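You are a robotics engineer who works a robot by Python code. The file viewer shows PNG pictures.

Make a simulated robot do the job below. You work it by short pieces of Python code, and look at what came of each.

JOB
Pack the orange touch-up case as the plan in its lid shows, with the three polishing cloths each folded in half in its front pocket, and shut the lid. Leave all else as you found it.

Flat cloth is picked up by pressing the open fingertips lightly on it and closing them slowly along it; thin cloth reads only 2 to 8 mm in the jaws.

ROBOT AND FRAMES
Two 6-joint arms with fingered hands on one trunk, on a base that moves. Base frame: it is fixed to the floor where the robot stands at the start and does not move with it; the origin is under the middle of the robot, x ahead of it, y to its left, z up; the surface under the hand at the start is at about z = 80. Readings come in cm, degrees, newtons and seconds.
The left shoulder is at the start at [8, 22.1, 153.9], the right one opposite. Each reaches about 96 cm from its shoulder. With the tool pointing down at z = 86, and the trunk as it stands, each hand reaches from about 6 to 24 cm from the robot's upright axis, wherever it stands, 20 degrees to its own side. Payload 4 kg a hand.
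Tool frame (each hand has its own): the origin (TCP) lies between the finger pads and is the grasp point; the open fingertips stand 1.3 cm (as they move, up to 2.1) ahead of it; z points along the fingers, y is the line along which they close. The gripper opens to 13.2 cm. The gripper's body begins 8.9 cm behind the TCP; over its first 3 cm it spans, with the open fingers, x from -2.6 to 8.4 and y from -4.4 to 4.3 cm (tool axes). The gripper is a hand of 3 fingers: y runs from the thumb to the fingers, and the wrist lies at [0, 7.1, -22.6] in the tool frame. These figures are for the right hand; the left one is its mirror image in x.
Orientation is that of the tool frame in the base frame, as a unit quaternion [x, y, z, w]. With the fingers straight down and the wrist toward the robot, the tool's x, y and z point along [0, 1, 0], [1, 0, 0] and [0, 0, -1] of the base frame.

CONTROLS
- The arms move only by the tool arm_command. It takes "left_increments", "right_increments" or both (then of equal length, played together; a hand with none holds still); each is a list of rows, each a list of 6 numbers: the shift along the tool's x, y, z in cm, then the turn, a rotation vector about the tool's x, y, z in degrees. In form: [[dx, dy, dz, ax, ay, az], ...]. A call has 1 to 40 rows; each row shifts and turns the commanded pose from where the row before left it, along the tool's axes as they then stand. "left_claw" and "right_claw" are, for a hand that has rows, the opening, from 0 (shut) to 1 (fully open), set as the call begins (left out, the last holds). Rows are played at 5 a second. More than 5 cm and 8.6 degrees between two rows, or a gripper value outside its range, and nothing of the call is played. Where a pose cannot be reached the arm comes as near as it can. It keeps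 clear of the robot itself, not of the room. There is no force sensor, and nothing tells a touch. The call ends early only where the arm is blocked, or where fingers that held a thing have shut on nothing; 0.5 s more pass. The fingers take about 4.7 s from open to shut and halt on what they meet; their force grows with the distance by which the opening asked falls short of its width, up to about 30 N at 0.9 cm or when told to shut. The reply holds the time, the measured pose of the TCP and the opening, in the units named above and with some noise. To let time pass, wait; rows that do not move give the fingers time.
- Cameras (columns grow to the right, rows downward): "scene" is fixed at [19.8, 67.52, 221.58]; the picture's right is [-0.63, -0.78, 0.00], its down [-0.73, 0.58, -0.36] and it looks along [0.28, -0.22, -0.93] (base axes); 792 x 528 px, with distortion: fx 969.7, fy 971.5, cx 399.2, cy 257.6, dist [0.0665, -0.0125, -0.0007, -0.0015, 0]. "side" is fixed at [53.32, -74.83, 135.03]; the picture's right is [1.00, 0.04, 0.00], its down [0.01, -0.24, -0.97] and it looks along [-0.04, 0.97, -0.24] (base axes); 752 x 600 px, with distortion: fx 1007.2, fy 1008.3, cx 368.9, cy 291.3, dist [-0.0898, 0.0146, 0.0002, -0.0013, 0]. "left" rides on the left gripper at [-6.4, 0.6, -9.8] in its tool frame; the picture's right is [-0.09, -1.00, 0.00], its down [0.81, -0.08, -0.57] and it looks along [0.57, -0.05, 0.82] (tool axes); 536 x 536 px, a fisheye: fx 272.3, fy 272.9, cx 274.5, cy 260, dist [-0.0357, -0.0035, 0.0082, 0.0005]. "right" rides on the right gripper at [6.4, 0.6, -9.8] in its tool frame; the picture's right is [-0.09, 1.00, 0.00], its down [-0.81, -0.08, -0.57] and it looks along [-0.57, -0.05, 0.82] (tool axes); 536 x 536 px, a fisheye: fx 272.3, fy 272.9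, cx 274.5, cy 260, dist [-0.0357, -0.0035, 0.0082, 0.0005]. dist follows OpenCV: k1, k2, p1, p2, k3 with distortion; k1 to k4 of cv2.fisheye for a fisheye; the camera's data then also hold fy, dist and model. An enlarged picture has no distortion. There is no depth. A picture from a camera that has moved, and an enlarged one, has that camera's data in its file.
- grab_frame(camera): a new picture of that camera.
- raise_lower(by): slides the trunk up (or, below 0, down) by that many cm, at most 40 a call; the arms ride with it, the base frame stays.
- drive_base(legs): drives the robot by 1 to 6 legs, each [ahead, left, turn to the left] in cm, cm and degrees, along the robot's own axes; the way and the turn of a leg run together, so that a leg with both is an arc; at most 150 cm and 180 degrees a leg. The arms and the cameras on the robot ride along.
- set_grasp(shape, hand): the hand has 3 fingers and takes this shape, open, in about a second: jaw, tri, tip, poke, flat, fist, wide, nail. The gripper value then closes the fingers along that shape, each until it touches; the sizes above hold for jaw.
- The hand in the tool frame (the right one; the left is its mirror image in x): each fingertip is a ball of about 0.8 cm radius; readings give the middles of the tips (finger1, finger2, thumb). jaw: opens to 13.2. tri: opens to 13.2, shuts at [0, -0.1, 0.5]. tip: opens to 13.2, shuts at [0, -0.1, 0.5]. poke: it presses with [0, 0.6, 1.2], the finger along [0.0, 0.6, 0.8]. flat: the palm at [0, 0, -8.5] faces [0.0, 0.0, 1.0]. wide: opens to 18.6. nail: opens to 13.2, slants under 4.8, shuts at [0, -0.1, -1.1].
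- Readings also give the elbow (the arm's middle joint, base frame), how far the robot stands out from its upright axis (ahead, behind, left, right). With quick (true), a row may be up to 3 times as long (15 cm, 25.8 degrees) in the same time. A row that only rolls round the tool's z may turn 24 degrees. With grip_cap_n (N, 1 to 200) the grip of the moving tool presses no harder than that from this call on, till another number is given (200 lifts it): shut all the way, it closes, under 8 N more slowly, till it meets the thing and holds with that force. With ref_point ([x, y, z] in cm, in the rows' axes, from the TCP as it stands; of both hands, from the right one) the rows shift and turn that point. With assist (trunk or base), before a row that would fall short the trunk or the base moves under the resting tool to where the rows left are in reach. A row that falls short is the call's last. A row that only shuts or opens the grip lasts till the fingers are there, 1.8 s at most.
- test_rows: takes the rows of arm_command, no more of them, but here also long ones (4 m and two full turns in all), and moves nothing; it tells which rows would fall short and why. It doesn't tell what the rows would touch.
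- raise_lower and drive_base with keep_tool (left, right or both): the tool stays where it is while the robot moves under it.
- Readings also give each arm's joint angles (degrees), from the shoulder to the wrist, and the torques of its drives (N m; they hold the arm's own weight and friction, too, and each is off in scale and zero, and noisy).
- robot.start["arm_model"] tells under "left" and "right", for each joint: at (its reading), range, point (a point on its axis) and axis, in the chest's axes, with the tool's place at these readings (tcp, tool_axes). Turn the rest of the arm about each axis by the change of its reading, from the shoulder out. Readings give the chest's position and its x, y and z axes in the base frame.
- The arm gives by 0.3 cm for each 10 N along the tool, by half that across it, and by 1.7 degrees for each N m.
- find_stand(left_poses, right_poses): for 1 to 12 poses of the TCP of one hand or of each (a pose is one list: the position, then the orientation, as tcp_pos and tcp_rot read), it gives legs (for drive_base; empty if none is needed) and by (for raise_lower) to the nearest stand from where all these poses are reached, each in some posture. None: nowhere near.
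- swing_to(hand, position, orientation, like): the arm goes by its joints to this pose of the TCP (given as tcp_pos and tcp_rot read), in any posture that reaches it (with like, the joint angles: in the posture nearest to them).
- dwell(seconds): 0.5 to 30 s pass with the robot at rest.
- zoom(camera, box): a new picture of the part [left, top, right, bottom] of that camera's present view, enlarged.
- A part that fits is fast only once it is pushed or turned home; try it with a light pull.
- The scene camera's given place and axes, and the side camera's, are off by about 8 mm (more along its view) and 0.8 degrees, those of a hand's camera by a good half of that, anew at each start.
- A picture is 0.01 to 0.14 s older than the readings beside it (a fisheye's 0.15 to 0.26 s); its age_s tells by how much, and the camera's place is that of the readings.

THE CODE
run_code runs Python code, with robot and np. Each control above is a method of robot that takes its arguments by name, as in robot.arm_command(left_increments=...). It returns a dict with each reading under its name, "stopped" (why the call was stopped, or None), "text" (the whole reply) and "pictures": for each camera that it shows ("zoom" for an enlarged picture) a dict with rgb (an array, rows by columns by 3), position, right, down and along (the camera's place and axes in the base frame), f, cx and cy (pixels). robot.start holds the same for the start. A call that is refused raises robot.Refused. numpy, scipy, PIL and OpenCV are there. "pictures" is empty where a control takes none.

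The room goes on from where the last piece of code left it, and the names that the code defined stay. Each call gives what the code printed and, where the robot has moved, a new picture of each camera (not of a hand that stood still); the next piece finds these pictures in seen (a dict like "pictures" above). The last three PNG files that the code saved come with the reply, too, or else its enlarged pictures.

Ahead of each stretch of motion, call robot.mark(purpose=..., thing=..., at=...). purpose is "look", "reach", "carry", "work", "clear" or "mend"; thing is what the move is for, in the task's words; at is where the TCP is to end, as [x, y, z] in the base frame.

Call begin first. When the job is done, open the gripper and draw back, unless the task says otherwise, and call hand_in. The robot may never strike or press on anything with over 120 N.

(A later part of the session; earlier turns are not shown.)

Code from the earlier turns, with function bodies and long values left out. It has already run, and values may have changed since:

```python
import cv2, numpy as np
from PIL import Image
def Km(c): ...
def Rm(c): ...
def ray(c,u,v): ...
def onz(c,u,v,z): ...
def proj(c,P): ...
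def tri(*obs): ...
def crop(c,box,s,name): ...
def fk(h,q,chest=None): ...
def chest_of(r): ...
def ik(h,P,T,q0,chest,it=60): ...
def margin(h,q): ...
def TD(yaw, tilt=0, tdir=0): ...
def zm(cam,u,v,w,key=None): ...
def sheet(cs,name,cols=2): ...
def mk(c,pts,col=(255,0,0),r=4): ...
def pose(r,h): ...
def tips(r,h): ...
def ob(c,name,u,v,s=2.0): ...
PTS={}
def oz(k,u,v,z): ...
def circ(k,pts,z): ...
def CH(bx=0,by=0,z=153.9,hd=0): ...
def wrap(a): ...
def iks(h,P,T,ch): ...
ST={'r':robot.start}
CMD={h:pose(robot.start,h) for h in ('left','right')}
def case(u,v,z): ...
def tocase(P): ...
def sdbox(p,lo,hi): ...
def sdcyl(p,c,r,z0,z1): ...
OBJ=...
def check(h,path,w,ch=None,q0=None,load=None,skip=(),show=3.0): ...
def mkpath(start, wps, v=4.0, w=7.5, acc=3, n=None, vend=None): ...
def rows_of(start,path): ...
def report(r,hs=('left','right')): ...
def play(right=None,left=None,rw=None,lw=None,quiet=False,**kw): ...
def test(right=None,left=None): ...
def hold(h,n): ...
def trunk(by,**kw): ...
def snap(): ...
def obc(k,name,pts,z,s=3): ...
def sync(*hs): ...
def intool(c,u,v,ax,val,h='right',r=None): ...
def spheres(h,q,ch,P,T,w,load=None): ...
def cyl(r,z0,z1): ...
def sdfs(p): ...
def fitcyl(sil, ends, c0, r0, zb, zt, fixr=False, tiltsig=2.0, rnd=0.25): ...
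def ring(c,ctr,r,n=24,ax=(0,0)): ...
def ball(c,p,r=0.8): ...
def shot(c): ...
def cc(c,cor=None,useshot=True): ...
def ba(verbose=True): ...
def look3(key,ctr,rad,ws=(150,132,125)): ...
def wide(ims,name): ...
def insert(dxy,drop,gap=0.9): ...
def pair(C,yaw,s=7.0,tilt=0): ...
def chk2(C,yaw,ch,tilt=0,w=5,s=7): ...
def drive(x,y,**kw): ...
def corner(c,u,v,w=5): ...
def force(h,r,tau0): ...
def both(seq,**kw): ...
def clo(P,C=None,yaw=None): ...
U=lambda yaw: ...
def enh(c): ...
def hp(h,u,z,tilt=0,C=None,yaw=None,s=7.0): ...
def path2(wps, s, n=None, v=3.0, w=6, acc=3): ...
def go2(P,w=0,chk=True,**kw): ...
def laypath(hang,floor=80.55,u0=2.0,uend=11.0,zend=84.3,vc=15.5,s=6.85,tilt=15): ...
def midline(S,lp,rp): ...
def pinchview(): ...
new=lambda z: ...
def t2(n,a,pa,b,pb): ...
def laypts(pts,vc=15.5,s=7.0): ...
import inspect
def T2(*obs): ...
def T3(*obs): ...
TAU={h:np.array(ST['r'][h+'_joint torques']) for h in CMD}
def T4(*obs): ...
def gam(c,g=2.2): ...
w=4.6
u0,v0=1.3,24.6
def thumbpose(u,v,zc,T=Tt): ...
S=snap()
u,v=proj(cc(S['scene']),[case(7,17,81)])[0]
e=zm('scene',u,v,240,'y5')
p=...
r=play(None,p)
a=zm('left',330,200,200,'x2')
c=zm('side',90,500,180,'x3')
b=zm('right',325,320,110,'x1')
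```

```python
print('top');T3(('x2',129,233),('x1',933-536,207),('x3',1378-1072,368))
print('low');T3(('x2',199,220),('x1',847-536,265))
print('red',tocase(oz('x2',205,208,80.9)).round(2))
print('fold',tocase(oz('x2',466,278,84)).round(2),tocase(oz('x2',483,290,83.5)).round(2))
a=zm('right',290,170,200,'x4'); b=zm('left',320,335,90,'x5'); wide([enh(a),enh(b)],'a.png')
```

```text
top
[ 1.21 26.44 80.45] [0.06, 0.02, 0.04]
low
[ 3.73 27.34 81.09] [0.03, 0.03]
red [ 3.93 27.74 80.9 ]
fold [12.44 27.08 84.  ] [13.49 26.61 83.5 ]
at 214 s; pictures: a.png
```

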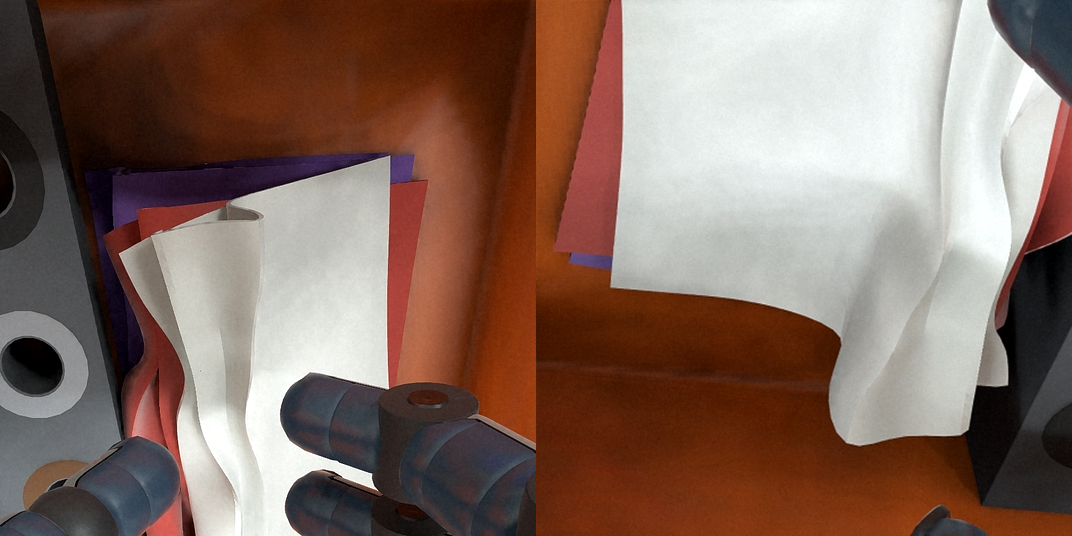

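```python
names=['tan','brown','grey','white','black','red']
for n in names: print(n,PTS['s_'+n].round(2),PTS['h_'+n].round(2),tocase(PTS['h_'+n]).round(2))
print(OBJ)
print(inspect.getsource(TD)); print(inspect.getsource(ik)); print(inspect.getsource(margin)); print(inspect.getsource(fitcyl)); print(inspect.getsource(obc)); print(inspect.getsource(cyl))
ch=chest_of(ST['r']); q0=np.array(ST['r']['right_joint angles'])
for n in names:
    for yaw in (185,175,165,155):
        o=[]
        for z in (86.3,97):
            q,e=ik('right',np.r_[PTS['s_'+n][:2],z],TD(yaw,0,0),q0,ch); o.append((round(e,2),round(margin('right',q)),q.round(0)[[0,1,3,5,6]]))
        print(n,yaw,o)
for n in names:
    for yaw in (195,185):
        o=[]
        for z in (86.3,97):
            q,e=ik('right',np.r_[PTS['h_'+n][:2],z],TD(yaw,0,0),q0,ch); o.append((round(e,2),round(margin('right',q)),q.round(0)[[0,1,3,5,6]]))
        print('hole',n,yaw,o)
```

```text
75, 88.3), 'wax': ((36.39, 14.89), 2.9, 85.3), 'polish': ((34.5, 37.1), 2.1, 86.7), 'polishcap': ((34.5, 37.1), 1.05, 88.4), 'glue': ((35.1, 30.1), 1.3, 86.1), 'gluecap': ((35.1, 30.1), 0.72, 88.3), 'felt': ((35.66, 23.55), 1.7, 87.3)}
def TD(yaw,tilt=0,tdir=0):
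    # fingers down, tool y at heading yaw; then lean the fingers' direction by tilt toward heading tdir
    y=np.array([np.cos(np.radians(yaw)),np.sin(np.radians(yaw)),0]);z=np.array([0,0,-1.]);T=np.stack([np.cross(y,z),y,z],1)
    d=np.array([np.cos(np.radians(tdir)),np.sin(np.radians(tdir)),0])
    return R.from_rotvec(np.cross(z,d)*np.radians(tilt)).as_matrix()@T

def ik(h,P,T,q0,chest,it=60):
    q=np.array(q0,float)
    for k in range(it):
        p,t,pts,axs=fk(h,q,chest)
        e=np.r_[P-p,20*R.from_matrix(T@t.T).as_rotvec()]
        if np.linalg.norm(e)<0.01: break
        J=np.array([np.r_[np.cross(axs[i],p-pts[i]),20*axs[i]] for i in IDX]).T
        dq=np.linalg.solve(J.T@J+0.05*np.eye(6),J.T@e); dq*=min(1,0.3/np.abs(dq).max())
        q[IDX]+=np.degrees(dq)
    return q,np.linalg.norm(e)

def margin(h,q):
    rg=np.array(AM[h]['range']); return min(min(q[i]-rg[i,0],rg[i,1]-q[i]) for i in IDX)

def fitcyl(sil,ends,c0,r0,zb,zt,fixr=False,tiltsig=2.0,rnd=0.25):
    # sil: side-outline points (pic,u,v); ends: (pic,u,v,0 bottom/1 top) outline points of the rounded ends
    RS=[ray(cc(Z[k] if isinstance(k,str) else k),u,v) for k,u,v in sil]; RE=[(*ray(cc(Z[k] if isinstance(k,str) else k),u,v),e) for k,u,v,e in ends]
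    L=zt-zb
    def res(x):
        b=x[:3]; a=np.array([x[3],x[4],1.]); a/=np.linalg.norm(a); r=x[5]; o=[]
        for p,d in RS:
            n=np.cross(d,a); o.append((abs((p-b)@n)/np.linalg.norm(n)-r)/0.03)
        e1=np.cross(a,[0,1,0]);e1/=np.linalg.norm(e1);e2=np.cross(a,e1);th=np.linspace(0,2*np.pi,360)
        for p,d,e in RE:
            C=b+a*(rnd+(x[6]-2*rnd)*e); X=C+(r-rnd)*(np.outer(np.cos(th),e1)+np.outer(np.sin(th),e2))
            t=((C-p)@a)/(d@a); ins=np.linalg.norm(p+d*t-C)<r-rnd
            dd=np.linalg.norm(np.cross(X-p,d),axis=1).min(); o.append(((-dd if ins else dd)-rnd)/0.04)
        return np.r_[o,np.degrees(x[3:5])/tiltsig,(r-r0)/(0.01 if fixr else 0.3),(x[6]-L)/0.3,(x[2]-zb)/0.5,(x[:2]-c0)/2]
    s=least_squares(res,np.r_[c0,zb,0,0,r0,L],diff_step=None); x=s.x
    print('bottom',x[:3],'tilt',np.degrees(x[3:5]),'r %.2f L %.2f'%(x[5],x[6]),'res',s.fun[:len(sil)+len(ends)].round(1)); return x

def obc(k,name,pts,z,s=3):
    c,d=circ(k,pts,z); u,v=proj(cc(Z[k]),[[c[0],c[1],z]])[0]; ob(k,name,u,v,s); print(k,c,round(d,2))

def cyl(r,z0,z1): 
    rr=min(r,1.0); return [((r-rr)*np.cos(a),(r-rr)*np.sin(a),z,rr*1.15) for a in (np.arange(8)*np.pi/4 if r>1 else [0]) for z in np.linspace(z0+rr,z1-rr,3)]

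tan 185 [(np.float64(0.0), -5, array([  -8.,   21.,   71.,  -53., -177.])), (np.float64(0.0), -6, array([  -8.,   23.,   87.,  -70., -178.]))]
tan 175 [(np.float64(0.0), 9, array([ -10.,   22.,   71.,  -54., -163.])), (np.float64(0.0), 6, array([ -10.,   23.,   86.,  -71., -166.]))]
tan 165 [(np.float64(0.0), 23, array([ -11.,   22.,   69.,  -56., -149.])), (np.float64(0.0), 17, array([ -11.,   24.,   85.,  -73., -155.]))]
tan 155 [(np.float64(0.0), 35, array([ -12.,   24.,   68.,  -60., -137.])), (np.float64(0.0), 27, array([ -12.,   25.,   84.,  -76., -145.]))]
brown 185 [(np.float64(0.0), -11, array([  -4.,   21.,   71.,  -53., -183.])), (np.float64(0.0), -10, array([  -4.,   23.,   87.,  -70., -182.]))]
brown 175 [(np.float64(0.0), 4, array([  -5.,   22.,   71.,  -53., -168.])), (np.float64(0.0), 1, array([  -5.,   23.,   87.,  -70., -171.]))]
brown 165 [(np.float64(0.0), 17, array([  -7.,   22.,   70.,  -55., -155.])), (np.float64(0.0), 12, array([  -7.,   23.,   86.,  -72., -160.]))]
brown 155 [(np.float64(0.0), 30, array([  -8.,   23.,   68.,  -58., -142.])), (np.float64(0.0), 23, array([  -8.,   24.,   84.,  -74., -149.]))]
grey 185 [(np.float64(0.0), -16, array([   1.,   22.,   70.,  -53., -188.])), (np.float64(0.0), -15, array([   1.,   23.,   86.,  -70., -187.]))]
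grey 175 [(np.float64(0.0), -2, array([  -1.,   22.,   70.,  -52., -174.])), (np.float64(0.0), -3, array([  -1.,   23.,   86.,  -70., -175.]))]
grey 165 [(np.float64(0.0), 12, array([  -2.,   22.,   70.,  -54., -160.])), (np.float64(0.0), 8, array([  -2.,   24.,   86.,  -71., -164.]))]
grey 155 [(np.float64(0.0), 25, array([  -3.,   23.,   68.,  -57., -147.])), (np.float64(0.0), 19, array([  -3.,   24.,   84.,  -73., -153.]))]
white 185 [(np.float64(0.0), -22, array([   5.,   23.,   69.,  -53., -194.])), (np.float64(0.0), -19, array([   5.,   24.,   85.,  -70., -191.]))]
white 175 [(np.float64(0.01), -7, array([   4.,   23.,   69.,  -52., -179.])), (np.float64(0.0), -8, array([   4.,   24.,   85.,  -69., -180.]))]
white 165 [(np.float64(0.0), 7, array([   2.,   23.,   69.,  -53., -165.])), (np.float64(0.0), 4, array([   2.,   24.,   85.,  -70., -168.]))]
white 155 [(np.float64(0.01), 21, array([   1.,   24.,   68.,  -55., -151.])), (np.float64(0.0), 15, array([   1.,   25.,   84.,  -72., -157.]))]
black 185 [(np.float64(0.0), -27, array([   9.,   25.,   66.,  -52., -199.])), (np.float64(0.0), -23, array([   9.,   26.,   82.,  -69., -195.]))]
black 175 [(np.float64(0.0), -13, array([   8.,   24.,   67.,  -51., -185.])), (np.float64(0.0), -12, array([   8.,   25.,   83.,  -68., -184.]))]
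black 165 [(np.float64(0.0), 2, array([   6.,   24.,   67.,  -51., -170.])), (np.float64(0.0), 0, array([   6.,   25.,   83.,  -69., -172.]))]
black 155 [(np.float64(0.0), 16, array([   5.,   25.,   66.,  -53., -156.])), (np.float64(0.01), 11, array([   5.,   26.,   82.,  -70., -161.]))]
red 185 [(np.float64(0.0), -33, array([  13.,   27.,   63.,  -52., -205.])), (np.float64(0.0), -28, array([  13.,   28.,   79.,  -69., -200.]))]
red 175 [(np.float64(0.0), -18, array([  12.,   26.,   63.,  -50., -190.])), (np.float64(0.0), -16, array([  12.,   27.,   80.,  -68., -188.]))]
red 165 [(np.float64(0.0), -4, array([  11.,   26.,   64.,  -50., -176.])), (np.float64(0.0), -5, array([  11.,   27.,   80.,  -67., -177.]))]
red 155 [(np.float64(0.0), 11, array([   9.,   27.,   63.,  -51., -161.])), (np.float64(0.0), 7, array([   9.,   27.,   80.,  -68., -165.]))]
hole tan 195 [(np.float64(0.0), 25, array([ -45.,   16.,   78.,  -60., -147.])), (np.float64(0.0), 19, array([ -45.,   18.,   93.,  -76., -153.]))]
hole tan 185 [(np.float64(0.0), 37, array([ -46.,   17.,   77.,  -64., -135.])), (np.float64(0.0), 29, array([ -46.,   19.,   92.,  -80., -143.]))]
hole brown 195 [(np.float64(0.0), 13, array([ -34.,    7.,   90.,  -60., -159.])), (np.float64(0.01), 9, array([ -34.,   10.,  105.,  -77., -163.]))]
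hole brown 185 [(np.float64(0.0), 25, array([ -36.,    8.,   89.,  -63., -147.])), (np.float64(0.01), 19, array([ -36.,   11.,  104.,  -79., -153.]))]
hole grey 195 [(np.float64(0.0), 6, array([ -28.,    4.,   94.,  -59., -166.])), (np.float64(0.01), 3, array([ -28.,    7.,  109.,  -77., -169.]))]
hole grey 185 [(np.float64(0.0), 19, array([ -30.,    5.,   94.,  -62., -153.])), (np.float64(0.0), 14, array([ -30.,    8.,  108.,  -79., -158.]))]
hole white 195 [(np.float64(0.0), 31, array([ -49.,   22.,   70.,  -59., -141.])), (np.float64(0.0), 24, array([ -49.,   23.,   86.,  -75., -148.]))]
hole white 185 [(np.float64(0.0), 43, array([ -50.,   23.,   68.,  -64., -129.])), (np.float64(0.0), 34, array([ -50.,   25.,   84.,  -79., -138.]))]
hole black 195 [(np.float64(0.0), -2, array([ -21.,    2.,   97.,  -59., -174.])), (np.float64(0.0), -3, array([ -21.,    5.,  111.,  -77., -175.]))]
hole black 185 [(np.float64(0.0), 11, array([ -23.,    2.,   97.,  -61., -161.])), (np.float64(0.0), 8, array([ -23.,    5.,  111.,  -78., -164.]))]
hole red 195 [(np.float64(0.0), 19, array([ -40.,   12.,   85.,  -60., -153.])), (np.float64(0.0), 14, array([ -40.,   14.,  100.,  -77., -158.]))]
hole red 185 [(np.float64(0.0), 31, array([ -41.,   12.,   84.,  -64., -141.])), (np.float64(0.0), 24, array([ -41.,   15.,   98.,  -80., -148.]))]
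at 214 s; pictures: none, as the robot has not moved
```

```python
ch=chest_of(ST['r']); qr=np.array(ST['r']['right_joint angles']); ql=np.array(ST['r']['left_joint angles'])
def armdist(Pl,Tl):
    q,e=ik('left',Pl,Tl,ql,ch); pl,rl,nl=spheres('left',q,ch,Pl,Tl,4.6); best=(99,)
    for n,yaw in (('white',190),('tan',185)):
        for z in (86,98):
            P=np.r_[PTS['h_'+n][:2],z]; T=TD(yaw,0,0); q2,_=ik('right',P,T,qr,ch); pr,rr,nr=spheres('right',q2,ch,P,T,3)
            D=np.linalg.norm(pl[:,None]-pr[None],axis=2)-rl[:,None]-rr[None]; i,j=np.unravel_index(D.argmin(),D.shape)
            if D.min()<best[0]: best=(round(D.min(),1),nl[i],nr[j])
    d={k:round(float((v-rl).min()),1) for k,v in sdfs(pl).items() if k in('table','walls')}
    return q.round(0),round(e,2),round(margin('left',q)),best,d
for P,y in [((0,52,96),190),((-2,58,97),195),((-2,62,98),200),((2,58,100),195)]: print(P,armdist(np.array(P,float),TD(y,0,0)))
print(ST['r']['left_elbow'],ST['r']['right_elbow'])
```

```text
(0, 52, 96) (array([  55.,  -42.,    0.,  145.,   28.,  -75., -225.]), np.float64(0.0), -53, (np.float64(13.3), 'elbow', 'elbow'), {'walls': 16.0, 'table': 8.0})
(-2, 58, 97) (array([  72.,  -33.,    0.,  143.,   32.,  -86., -231.]), np.float64(0.0), -59, (np.float64(8.0), 'elbow', 'elbow'), {'walls': 22.5, 'table': 10.3})
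(-2, 62, 98) (array([  75.,  -26.,    0.,  141.,   31.,  -89., -227.]), np.float64(0.0), -55, (np.float64(9.3), 'elbow', 'elbow'), {'walls': 26.2, 'table': 10.9})
(2, 58, 100) (array([  60.,  -28.,    0.,  146.,   26.,  -87., -218.]), np.float64(0.0), -46, (np.float64(12.2), 'elbow', 'elbow'), {'walls': 22.1, 'table': 9.9})
[-24.6, 46.1, 108.9] [-9.6, -0.1, 107.4]
at 214 s; pictures: none, as the robot has not moved
```

```python
for P,y in [((6,50,97),200),((6,54,97),210),((4,56,97),220),((8,56,98),210),((8,60,98),215),((3,52,96),215)]: print(P,y,armdist(np.array(P,float),TD(y,0,0)))
```

```text
(6, 50, 97) 200 (array([  27.,  -35.,    0.,  144.,    4.,  -69., -186.]), np.float64(0.0), -14, (np.float64(10.6), 'box', 'wrist'), {'walls': 12.7, 'table': 5.8})
(6, 54, 97) 210 (array([  35.,  -32.,    0.,  143.,    3.,  -71., -184.]), np.float64(0.0), -12, (np.float64(13.2), 'box', 'wrist'), {'walls': 15.2, 'table': 5.8})
(4, 56, 97) 220 (array([  41.,  -33.,    0.,  143.,   -0.,  -71., -180.]), np.float64(0.0), -8, (np.float64(16.0), 'box', 'wrist'), {'walls': 17.1, 'table': 6.6})
(8, 56, 98) 210 (array([  37.,  -26.,    0.,  141.,    4.,  -76., -185.]), np.float64(0.01), -13, (np.float64(13.7), 'box', 'wrist'), {'walls': 16.7, 'table': 6.7})
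(8, 60, 98) 215 (array([  44.,  -21.,    0.,  138.,    5.,  -77., -187.]), np.float64(0.0), -15, (np.float64(16.3), 'elbow', 'elbow'), {'walls': 20.0, 'table': 6.7})
(3, 52, 96) 215 (array([  33.,  -39.,    0.,  144.,   -2.,  -65., -177.]), np.float64(0.0), -5, (np.float64(13.8), 'box', 'wrist'), {'walls': 14.4, 'table': 6.3})
at 214 s; pictures: none, as the robot has not moved
```

```python
for P,y in [((10,54,96),222),((10,57,96),228),((8,58,95.5),232),((12,56,96),225)]: print(P,y,armdist(np.array(P,float),TD(y,0,0)))
YP=dict(tan=168,brown=163,grey=159,white=155,black=151,red=147)
YH=dict(tan=185,brown=180,grey=178,white=195,black=175,red=182)
for n in names:
    o=[]
    for z in (86.3,97.5):
        q,e=ik('right',np.r_[PTS['s_'+n][:2],z],TD(YP[n],0,0),qr,ch); o.append(round(margin('right',q)))
    print(n,o,PTS['s_'+n].round(2),PTS['h_'+n].round(2),tocase(PTS['h_'+n]).round(2))
print(OBJ)
```

```text
(10, 54, 96) 222 (array([  25.,  -25.,    0.,  137.,  -12.,  -74., -163.]), np.float64(0.0), 9, (np.float64(10.2), 'wrist', 'wrist'), {'walls': 13.2, 'table': 4.7})
(10, 57, 96) 228 (array([  30.,  -23.,    0.,  136.,  -12.,  -75., -162.]), np.float64(0.0), 10, (np.float64(11.6), 'wrist', 'wrist'), {'walls': 15.7, 'table': 4.7})
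(8, 58, 95.5) 232 (array([  34.,  -25.,    0.,  136.,  -13.,  -74., -162.]), np.float64(0.0), 10, (np.float64(13.2), 'wrist', 'wrist'), {'walls': 16.6, 'table': 4.2})
(12, 56, 96) 225 (array([  27.,  -20.,    0.,  134.,  -13.,  -76., -162.]), np.float64(0.0), 10, (np.float64(9.9), 'wrist', 'wrist'), {'walls': 14.8, 'table': 4.7})
tan [19, 13] [43.37  3.99 88.14] [27.21 32.15 83.39] [15.98 23.65 83.39]
brown [20, 14] [43.73 -0.01 88.12] [28.06 22.2  83.4 ] [15.96 13.66 83.4 ]
grey [20, 15] [44.07 -4.01 88.12] [28.47 17.25 83.4 ] [15.94  8.7  83.4 ]
white [21, 15] [44.4  -7.97 88.13] [26.8  37.15 83.39] [16.01 28.66 83.39]
black [21, 15] [ 44.76 -11.96  88.13] [28.92 12.27 83.4 ] [15.95  3.69 83.4 ]
red [22, 16] [ 45.1  -15.98  88.13] [27.64 27.18 83.39] [15.97 18.66 83.39]
{'tan': ((np.float64(43.53250981642651), np.float64(4.109295715208902)), 0.75, 88.3), 'brown': ((np.float64(43.89445861188515), np.float64(0.1455585767316509)), 0.75, 88.3), 'grey': ((np.float64(44.21877502046199), np.float64(-3.8466584290986754)), 0.75, 88.3), 'white': ((np.float64(44.56050017741955), np.float64(-7.799591889073265)), 0.75, 88.3), 'black': ((np.float64(44.91322509616893), np.float64(-11.796542263873357)), 0.75, 88.3), 'red': ((np.float64(45.25520079144298), np.float64(-15.798805933460148)), 0.75, 88.3), 'wax': ((36.39, 14.89), 2.9, 85.3), 'polish': ((34.5, 37.1), 2.1, 86.7), 'polishcap': ((34.5, 37.1), 1.05, 88.4), 'glue': ((35.1, 30.1), 1.3, 86.1), 'gluecap': ((35.1, 30.1), 0.72, 88.3), 'felt': ((35.66, 23.55), 1.7, 87.3)}
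at 214 s; pictures: none, as the robot has not moved
```

```python
for n in names: OBJ[n]=(tuple(PTS['s_'+n][:2]),0.75,88.15)
def at_stick(n,z): 
    T=TD(YP[n],0,0); return (np.r_[PTS['s_'+n][:2],z]-0.24*T[:,1],T)
pr=mkpath(CMD['right'],[(np.array([27,14,94.5]),TD(181,4,185)),(np.array([37,5.5,95]),TD(171,0,0)),at_stick('tan',93),at_stick('tan',90.2)],v=3.2,w=6,acc=3)
pl=mkpath(CMD['left'],[(np.array([12,38,95.5]),TD(195,0,0)),(np.array([9,57,96.5]),TD(230,0,0))],v=3.2,w=6,acc=3,n=len(pr))
check('right',pr,3.2); check('left',pl,4.6)
print(test(pr,pl))
```

```text
right 12 rows; ik err 0.01 margin 13 at 6 max dq 7.5 end q [ -11.   22.    0.   76.  -16.  -61. -156.] {'lid': (1.2, 'box', 11), 'walls': (2.7, 'finger', 11), 'tan': (1.5, 'finger', 11), 'brown': (2.9, 'finger', 11)}
left 12 rows; ik err 0.01 margin 8 at 6 max dq 6.9 end q [  31.  -24.    0.  137.  -13.  -76. -161.] {'walls': (2.3, 'finger', 0)}
left hand would fall short: row 8, 9, 10, 11, 12 (row 8: the arm would meet the robot's body; short by 0.5 cm and 1.0 degrees; the last pose is in reach with the trunk moved by -5.0 cm; with assist the robot looks for a place from which the rows are in reach)
left fingertips at the last pose, as now bent (base frame): [[6.1, 55.5, 95.9], [7.9, 54.0, 95.9], [11.0, 59.6, 96.1]]
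right fingertips at the last pose, as now bent (base frame): [[41.5, 3.3, 89.8], [42.0, 5.6, 89.7], [45.5, 3.7, 89.9]]
None
at 214 s; pictures: scene, side
```

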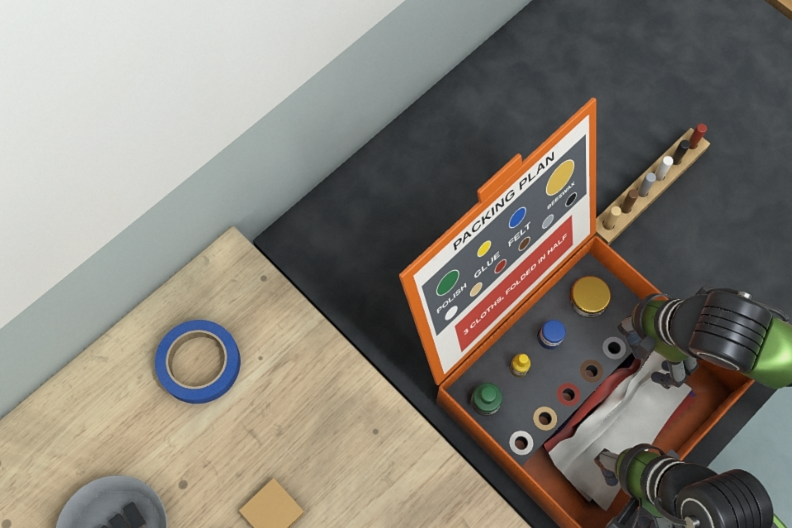

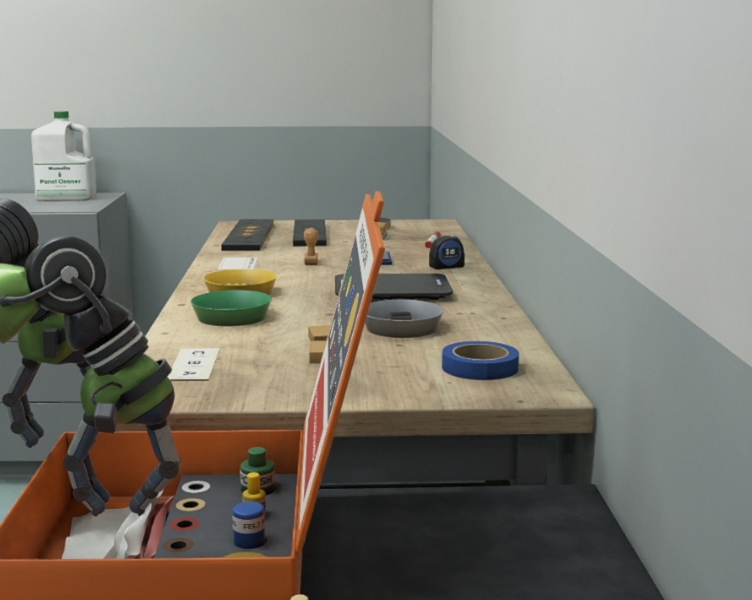

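```python
for P,y in [((16,60,97),226),((18,62,97),226),((14,64,97),235)]: 
    print(P,y,armdist(np.array(P,float),TD(y,0,0)))
pl=mkpath(CMD['left'],[(np.array([14,38,95.5]),TD(194,0,0)),(np.array([17,61,97]),TD(227,0,0))],v=3.2,w=6,acc=3,n=len(pr))
check('left',pl,4.6)
print(test(pr,pl))
check('right',[at_stick('tan',z) for z in (90,88,86.3,92,97.5)],3.2,skip=('tan',));
```

```text
(16, 60, 97) 226 (array([  30.,  -11.,    0.,  128.,  -11.,  -79., -165.]), np.float64(0.0), 7, (np.float64(10.9), 'wrist', 'wrist'), {'walls': 18.4, 'table': 5.7})
(18, 62, 97) 226 (array([  32.,   -7.,    0.,  124.,  -10.,  -79., -166.]), np.float64(0.01), 6, (np.float64(12.1), 'wrist', 'wrist'), {'walls': 20.1, 'table': 5.7})
(14, 64, 97) 235 (array([  37.,  -10.,    0.,  127.,  -12.,  -79., -163.]), np.float64(0.0), 9, (np.float64(14.4), 'wrist', 'wrist'), {'walls': 21.9, 'table': 5.7})
left 12 rows; ik err 0.01 margin 8 at 11 max dq 7.2 end q [  31.   -9.    0.  126.  -11.  -79. -164.] {'walls': (2.3, 'finger', 0)}
every row is in reach
left fingertips at the last pose, as now bent (base frame): [[14.0, 59.7, 96.4], [15.7, 58.0, 96.4], [19.2, 63.5, 96.6]]
right fingertips at the last pose, as now bent (base frame): [[41.5, 3.3, 89.8], [42.0, 5.6, 89.7], [45.5, 3.7, 89.9]]
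None
right 5 rows; ik err 0.01 margin 13 at 4 max dq 9.4 end q [ -11.   24.    0.   86.  -14.  -72. -159.] {'lid': (1.0, 'box', 2), 'walls': (2.0, 'finger', 2), 'brown': (2.5, 'finger', 1)}
at 214 s; pictures: scene, side
```

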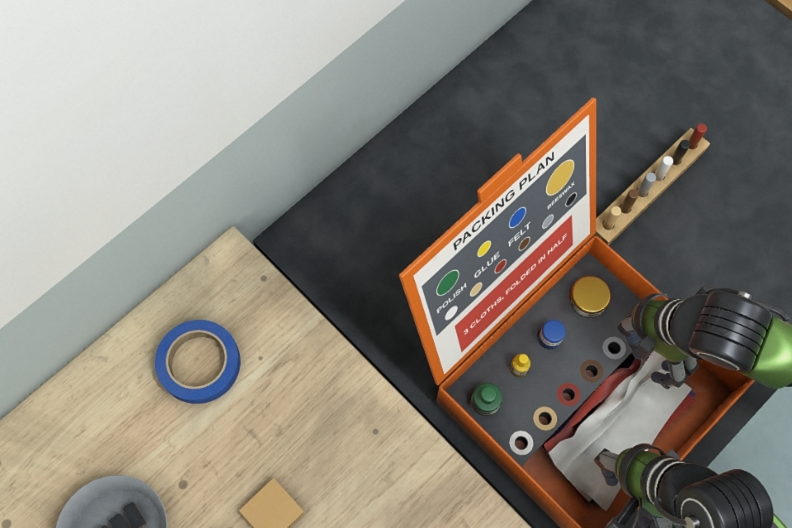

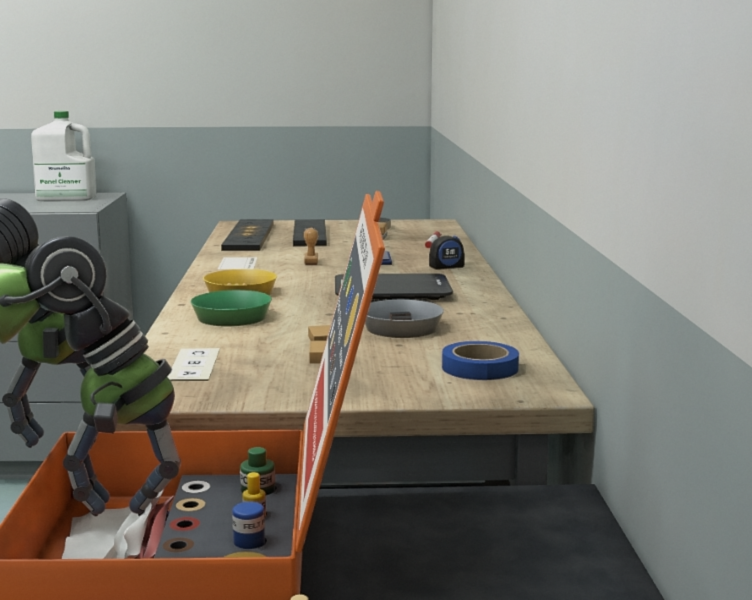

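```python
S=snap()
pt,e=tri((cc(S['scene']),235,228),(cc(S['side']),595,407)); print(pt,e)
if pt[2]<91.5:
    robot.mark(purpose='reach',thing='tan stick',at=[float(x) for x in at_stick('tan',86.4)[0]])
    r=play(pr,pl,rw=3.2)
    c=zm('right',285,225,130,'t1'); Image.fromarray(c['rgb']).save('a.png')
    print(proj(cc(c),[PTS['s_tan']]))
```

```text
[76.71 50.06 89.95] [0.36, 0.36]
right tcp [43.6   4.15 90.27] err [-0.    0.2   0.07] [ 0.06 -0.25  0.07] w 3.09 q [-10.5, 21.5, 0.0, 77.8, -15.4, -61.8, -155.8]
left tcp [16.99 61.18 97.03] err [-0.01  0.18  0.03] [ 0.15  0.06 -0.07] w 4.62 q [30.8, -9.4, 0.0, 127.2, -11.3, -79.2, -164.6]
t 217.0 stopped None chest [-21.86, 19.29, 144.67] base [-21.92, 19.04, -0.9]
[[249.26 254.33]]
at 217 s; pictures: scene, right, left, side, a.png
```

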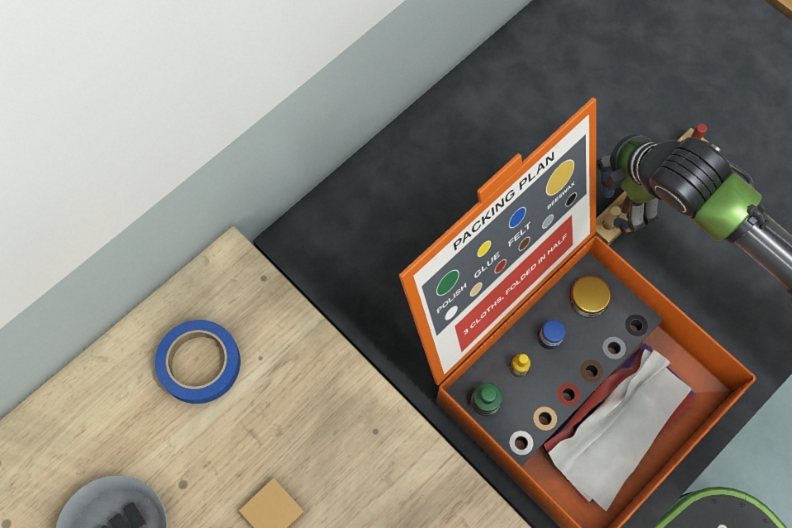

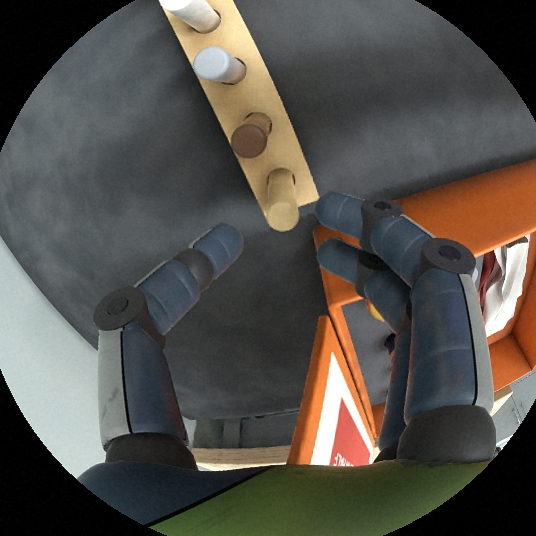

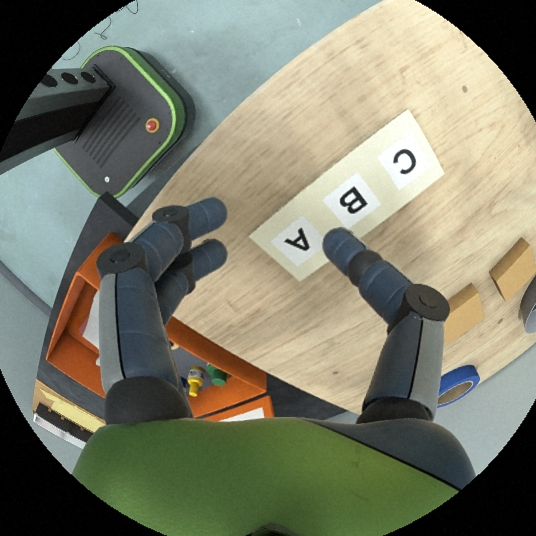

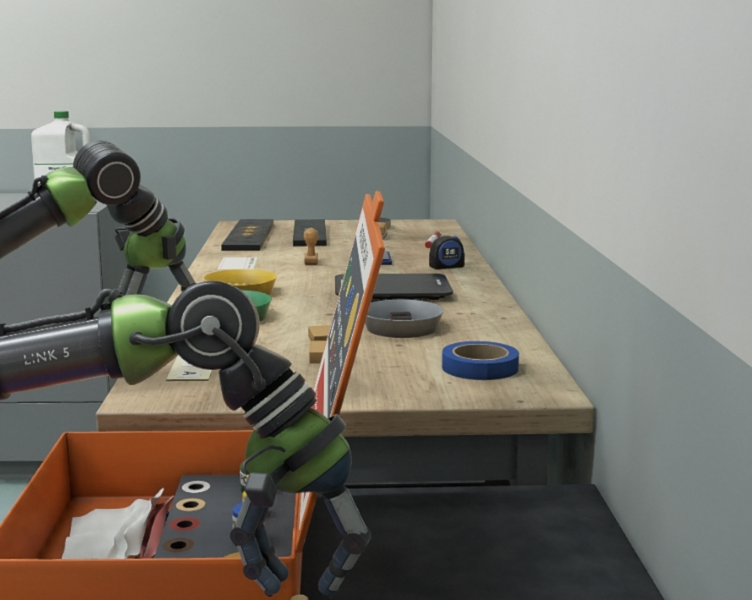

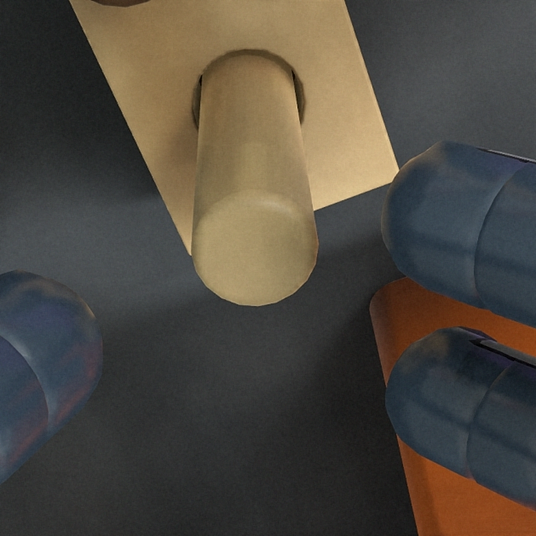

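```python
x=fitcyl([('t1',201,90),('t1',198,150),('t1',193,230),('t1',296,90),('t1',306,160),('t1',317,232)],[('t1',255,305,1),('t1',212,290,1),('t1',300,287,1)],PTS['s_tan'][:2],0.75,80.15,88.15,tiltsig=0.3,rnd=0.15)
P,T=pose(ST['r'],'right'); print(P-CMD['right'][0])
```

```text
bottom [43.28  3.98 80.17] tilt [0.07 0.01] r 0.80 L 8.01 res [ 0.3 -0.2 -0.2  0.6 -0.1 -0.4  0.   0.1 -0.1]
[-0.    0.2   0.07]
at 217 s; pictures: none, as the robot has not moved
```

```python
CMD['right']=(CMD['right'][0]+np.array([-0.01,0.19,0.04]),CMD['right'][1])
for n in names: PTS['s_'+n]=PTS['s_'+n]+np.array([-0.06,-0.01,0])
ZG=86.5
p=mkpath(CMD['right'],[at_stick('tan',88.8),at_stick('tan',ZG)],v=1.5,acc=1.5)
r=play(p,rw=2.0)
r=play(hold('right',1),rw=0,grip_cap_n=6)
print(r['right_fingertips'],r['right_joint torques'])
c=zm('right',285,235,130,'t1'); Image.fromarray(c['rgb']).save('a.png')
```

```text
right tcp [43.56  3.86 86.59] err [ 0.02 -0.08  0.09] [ 0.06 -0.25  0.07] w 2.11 q [-10.2, 21.4, 0.0, 71.8, -16.2, -55.9, -154.3]
t 218.3 stopped None chest [-21.85, 19.29, 144.67] base [-21.92, 19.04, -0.9]
right tcp [43.5   3.89 86.55] err [-0.04 -0.05  0.05] [0.   0.   0.07] w 0.85 q [-10.3, 21.4, 0.0, 71.8, -16.2, -56.0, -154.3]
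t 219.7 stopped None chest [-21.85, 19.29, 144.67] base [-21.92, 19.04, -0.9]
[[1.19, 0.95, 0.51], [-1.23, 1.32, 0.51], [0.03, -1.26, 0.25]] [-0.11, 19.17, -4.83, 9.36, -0.34, 0.29, -0.01]
at 220 s; pictures: scene, right, side, a.png
```

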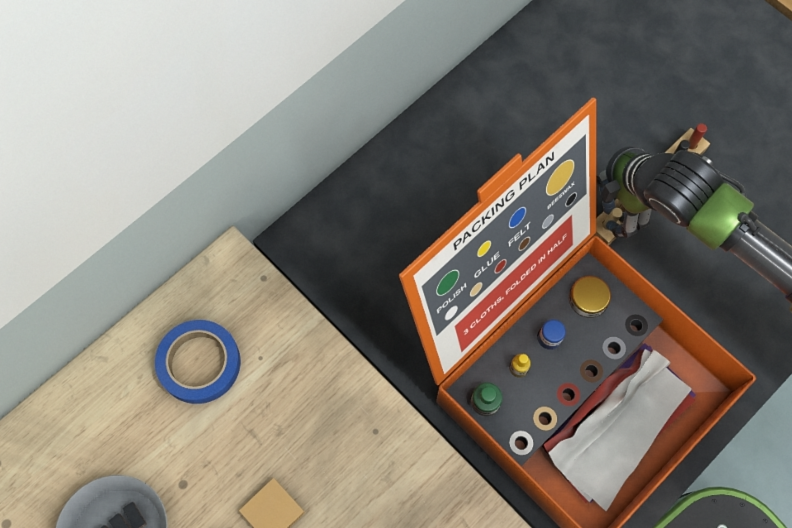

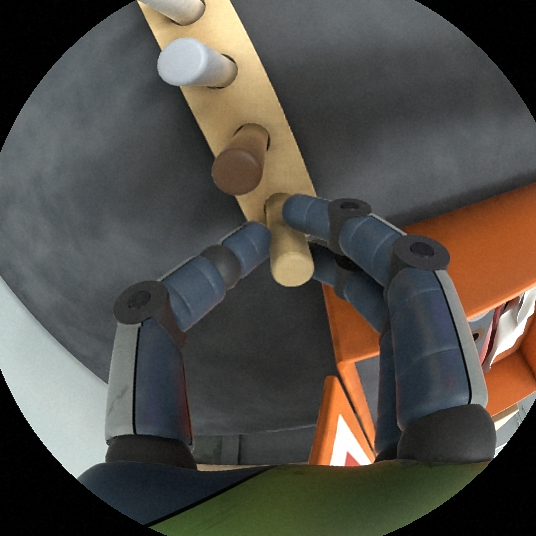

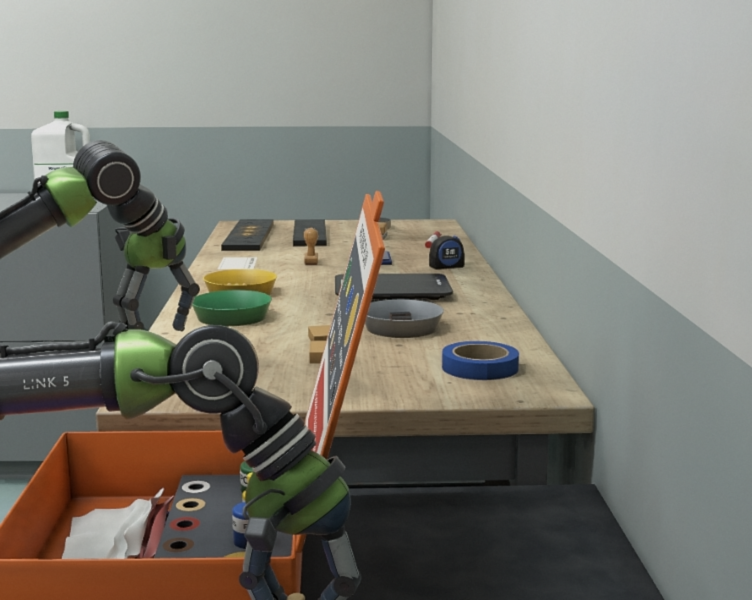

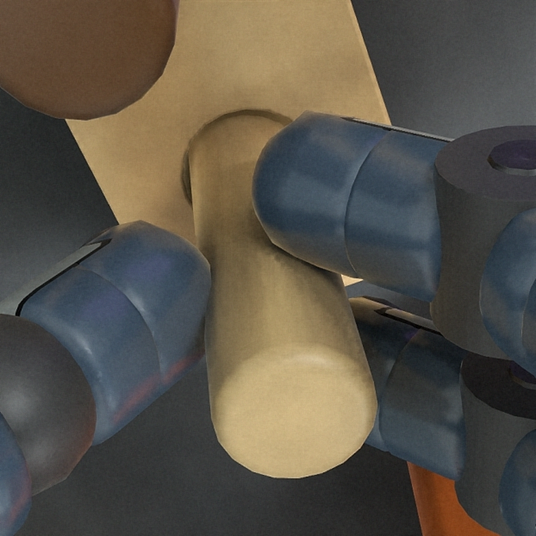

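```python
def carry_path(n,off=np.array([-0.1,0.22]),gap=0.9):
    P,T=CMD['right']; Th=TD(YH[n],0,0); H=PTS['h_'+n]
    tgt=np.r_[H[:2],0]-Th[:,0]*off[0]-Th[:,1]*off[1]; zend=83.42+gap+(ZG-80.15)
    ym=(YP[n]+YH[n])/2
    up=[(P+[0,0,dz],T) for dz in (0.4,1.3,2.7,4.6)]
    a=P+[-1.2,0,8.5]; b=np.array([P[0]-7,P[1]+0.25*(7-P[1])+0.5,97.8]); 
    c=np.array([max(tgt[0]+2,31),8+0.45*(tgt[1]-8),98.0]) if tgt[1]>15 else np.array([tgt[0]+2.5,tgt[1]-3.5,97.8])
    d=np.r_[tgt[:2]+(c[:2]-tgt[:2])*0.06,95.5]
    rest=mkpath(up[-1],[(a,T),(b,TD(YP[n]+0.3*(YH[n]-YP[n]),0,0)),(c,TD(YP[n]+0.8*(YH[n]-YP[n]),0,0)),(d,Th),(np.r_[tgt[:2],zend],Th)],v=3.4,w=6,acc=0.7,vend=3.5)
    return up+rest
LOAD=[(0,0.2,z,0.85) for z in (-0.8,1,3,4.5,5.55)]
p=carry_path('tan')
print(np.array([x[0] for x in p]).round(1))
check('right',p[3:],0.9,load=LOAD,skip=('tan',)); test(p,None)
```

```text
[[43.5  3.9 86.9]
 [43.5  3.9 87.8]
 [43.5  3.9 89.2]
 [43.5  3.9 91.1]
 [43.1  3.9 93.5]
 [41.1  4.1 96.1]
 [38.   4.7 97.5]
 [35.3  6.4 97.9]
 [33.8  9.4 97.9]
 [32.8 12.6 98. ]
 [31.9 15.9 98. ]
 [30.9 19.2 98. ]
 [29.9 22.4 97.8]
 [29.1 25.7 97.4]
 [28.3 28.9 96.7]
 [27.6 31.5 95. ]
 [27.5 32.  92.6]
 [27.4 32.1 91.2]
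 [27.4 32.1 90.7]]
right 16 rows; ik err 0.00 margin 9 at 4 max dq 8.0 end q [ -46.   18.    0.   84.  -26.  -71. -139.] {'lid': (1.4, 'box', 0), 'walls': (2.3, 'load', 5), 'foam': (0.9, 'load', 15), 'brown': (2.4, 'load', 0)}
every row is in reach
right fingertips at the last pose, as now bent (base frame): [[26.5, 30.7, 90.2], [26.0, 33.1, 90.2], [28.6, 32.1, 90.4]]
at 220 s; pictures: scene, side
```

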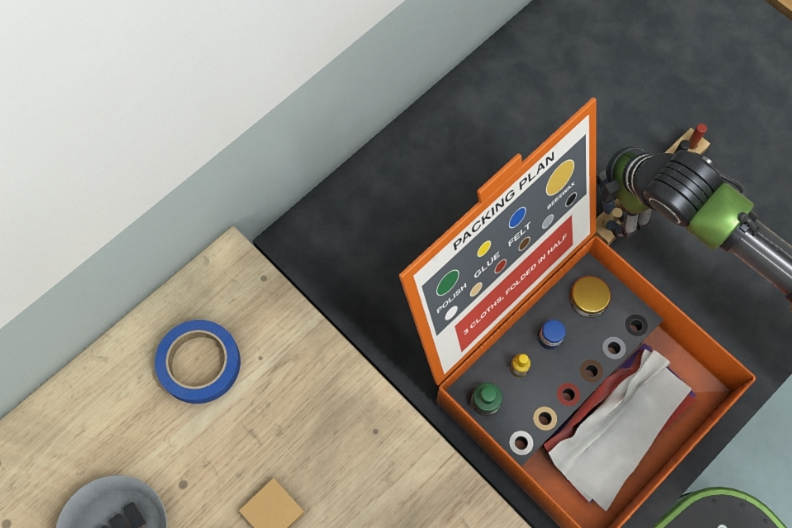

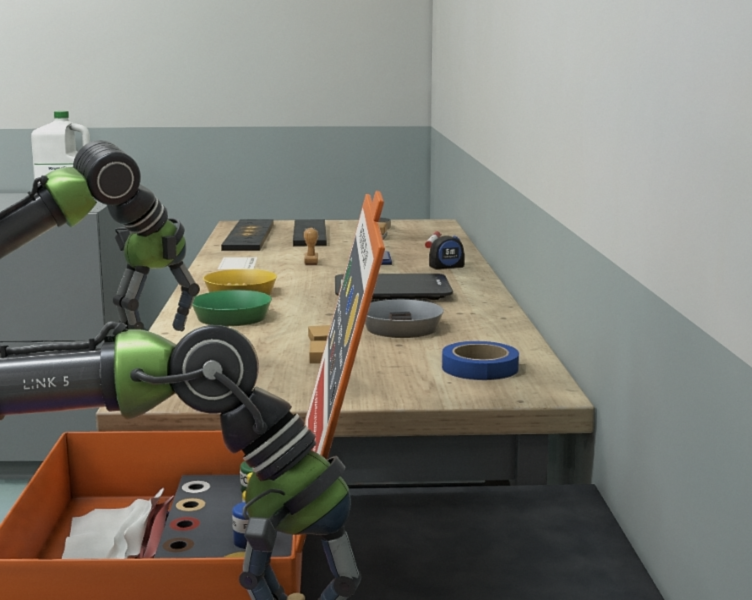

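```python
robot.mark(purpose='carry',thing='tan stick',at=[float(PTS['h_tan'][0]),float(PTS['h_tan'][1]),86.8])
r=play(p)
print(r['right_fingertips'])
o=look3('k',PTS['h_tan']+[0,0,2.5],1,ws=(130,100,125)); wide(o,'a.png')
```

```text
right tcp [27.4  32.07 90.64] err [-0.04 -0.   -0.03] [-0.16 -0.01  0.11] w 0.78 q [-45.8, 17.0, 0.0, 84.9, -25.8, -71.0, -138.7]
t 224.0 stopped None chest [-21.91, 19.39, 144.67] base [-21.92, 19.04, -0.9]
[[1.19, 0.95, 0.51], [-1.23, 1.32, 0.51], [0.03, -1.26, 0.25]]
at 224 s; pictures: scene, right, side
```

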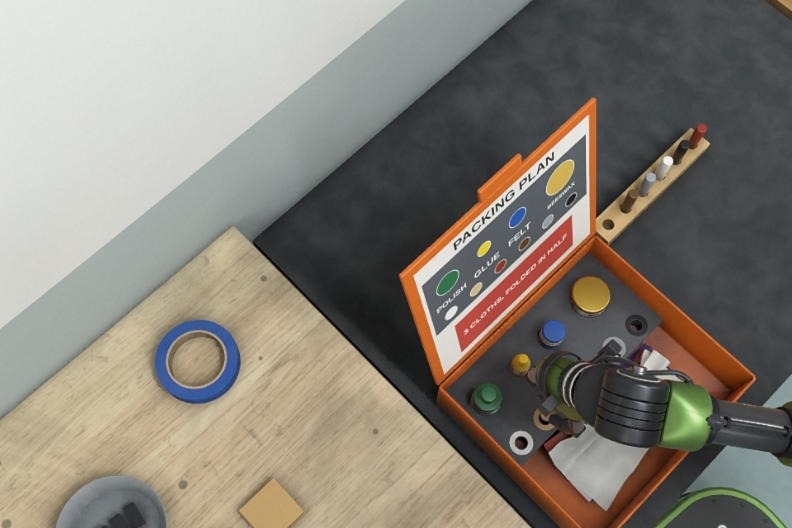

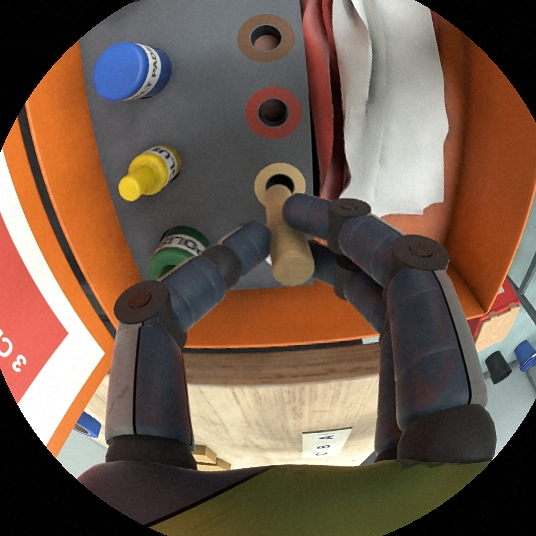

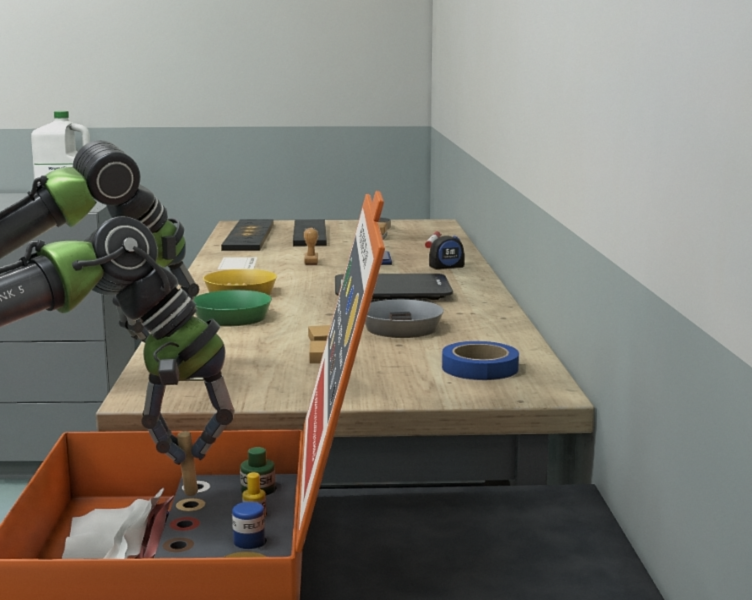

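```python
a=zm('right',283,220,150,'kri'); b=zm('side',188,470,125,'ksi'); c=zm('scene',545,418,90,'ksc')
wide([a,b],'k1.png'); Image.fromarray(enh(c)).save('k2.png')
```

```text
at 224 s; pictures: k1.png, k2.png
```

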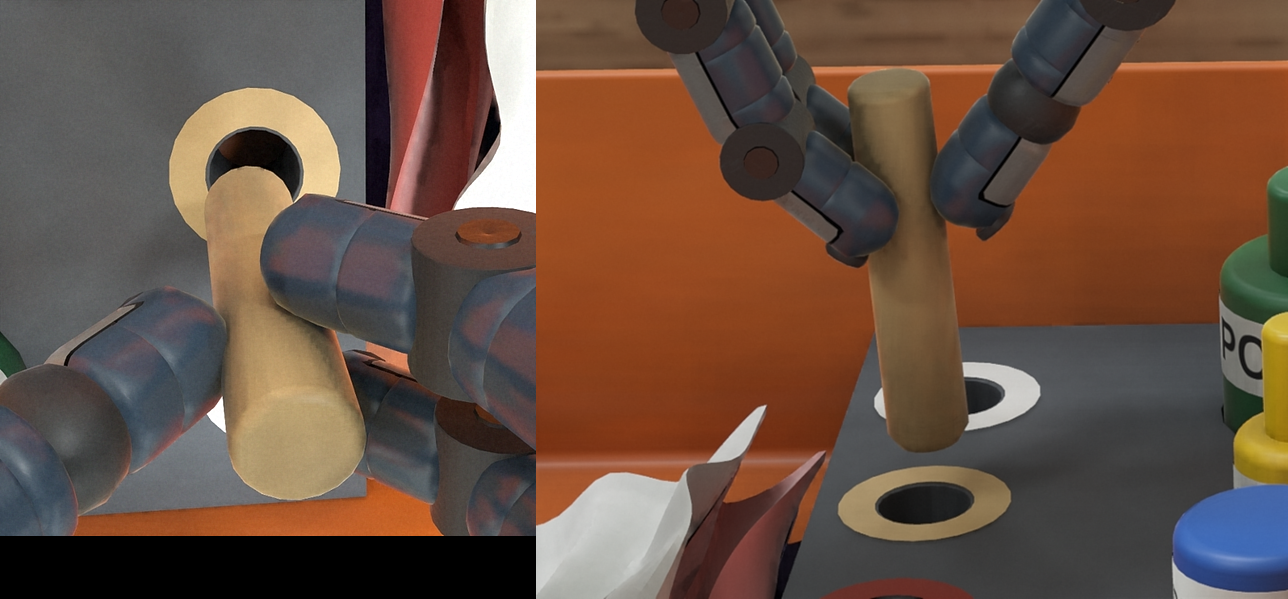

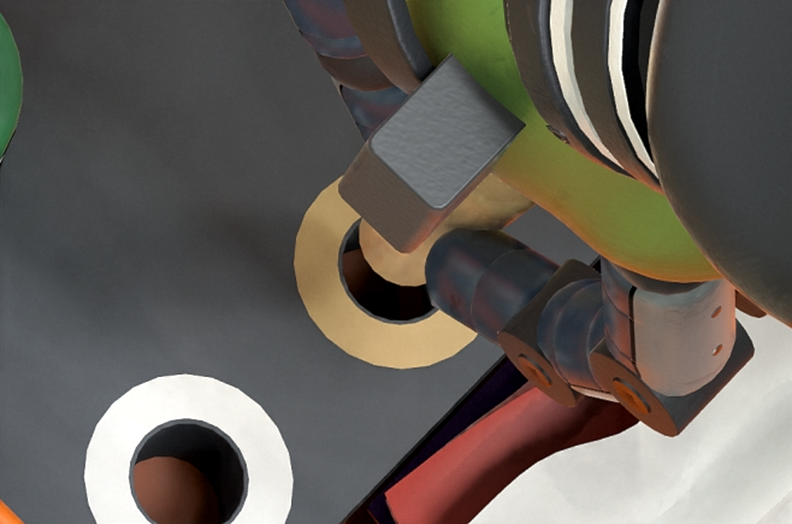

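```python
H=PTS['h_tan']
x=fitcyl([('kri',205,212),('kri',213,290),('kri',229,450),('kri',348,365),('kri',365,425),('ksi',848-536,95),('ksi',870-536,270),('ksi',887-536,425),('ksi',930-536,88),('ksi',950-536,260),('ksi',968-536,420)],
 [('kri',250,166,0),('kri',222,176,0),('kri',278,176,0),('kri',297,499,1),('kri',255,487,1),('kri',340,485,1),('ksi',925-536,452,0),('ksi',890-536,69,1),('ksc',405,286,0),('ksc',370,265,0),('ksc',360,238,0)],H[:2],0.8,84.3,92.3,tiltsig=5,rnd=0.15)
for k,pts in (('kri',[(169,170),(254,87),(340,167),(185,215),(200,108),(315,112)]),('ksi',[(838-536,508),(1011-536,497),(925-536,465),(922-536,541)]),('ksc',[(293,262),(400,368),(325,190),(325,338),(460,350)])):
    print(k,circ(k,pts,83.4))
print(H)
```

```text
bottom [27.41 32.15 84.17] tilt [-4.3  -0.07] r 0.75 L 8.21 res [ 0.2  0.9  1.9  2.4  1.2  1.   0.6  1.8  1.7  1.5  0.9 -5.1 -5.4 -0.5  0.3  0.2  0.5 -4.9 -0.6 -2.2 -3.6 -2.2]
kri (array([27.16, 32.11]), np.float64(3.3122653656125807))
ksi (array([27.19, 32.18]), np.float64(3.4230942230622747))
ksc (array([27.23, 32.22]), np.float64(3.350150016659828))
[27.21 32.15 83.39]
at 224 s; pictures: none, as the robot has not moved
```

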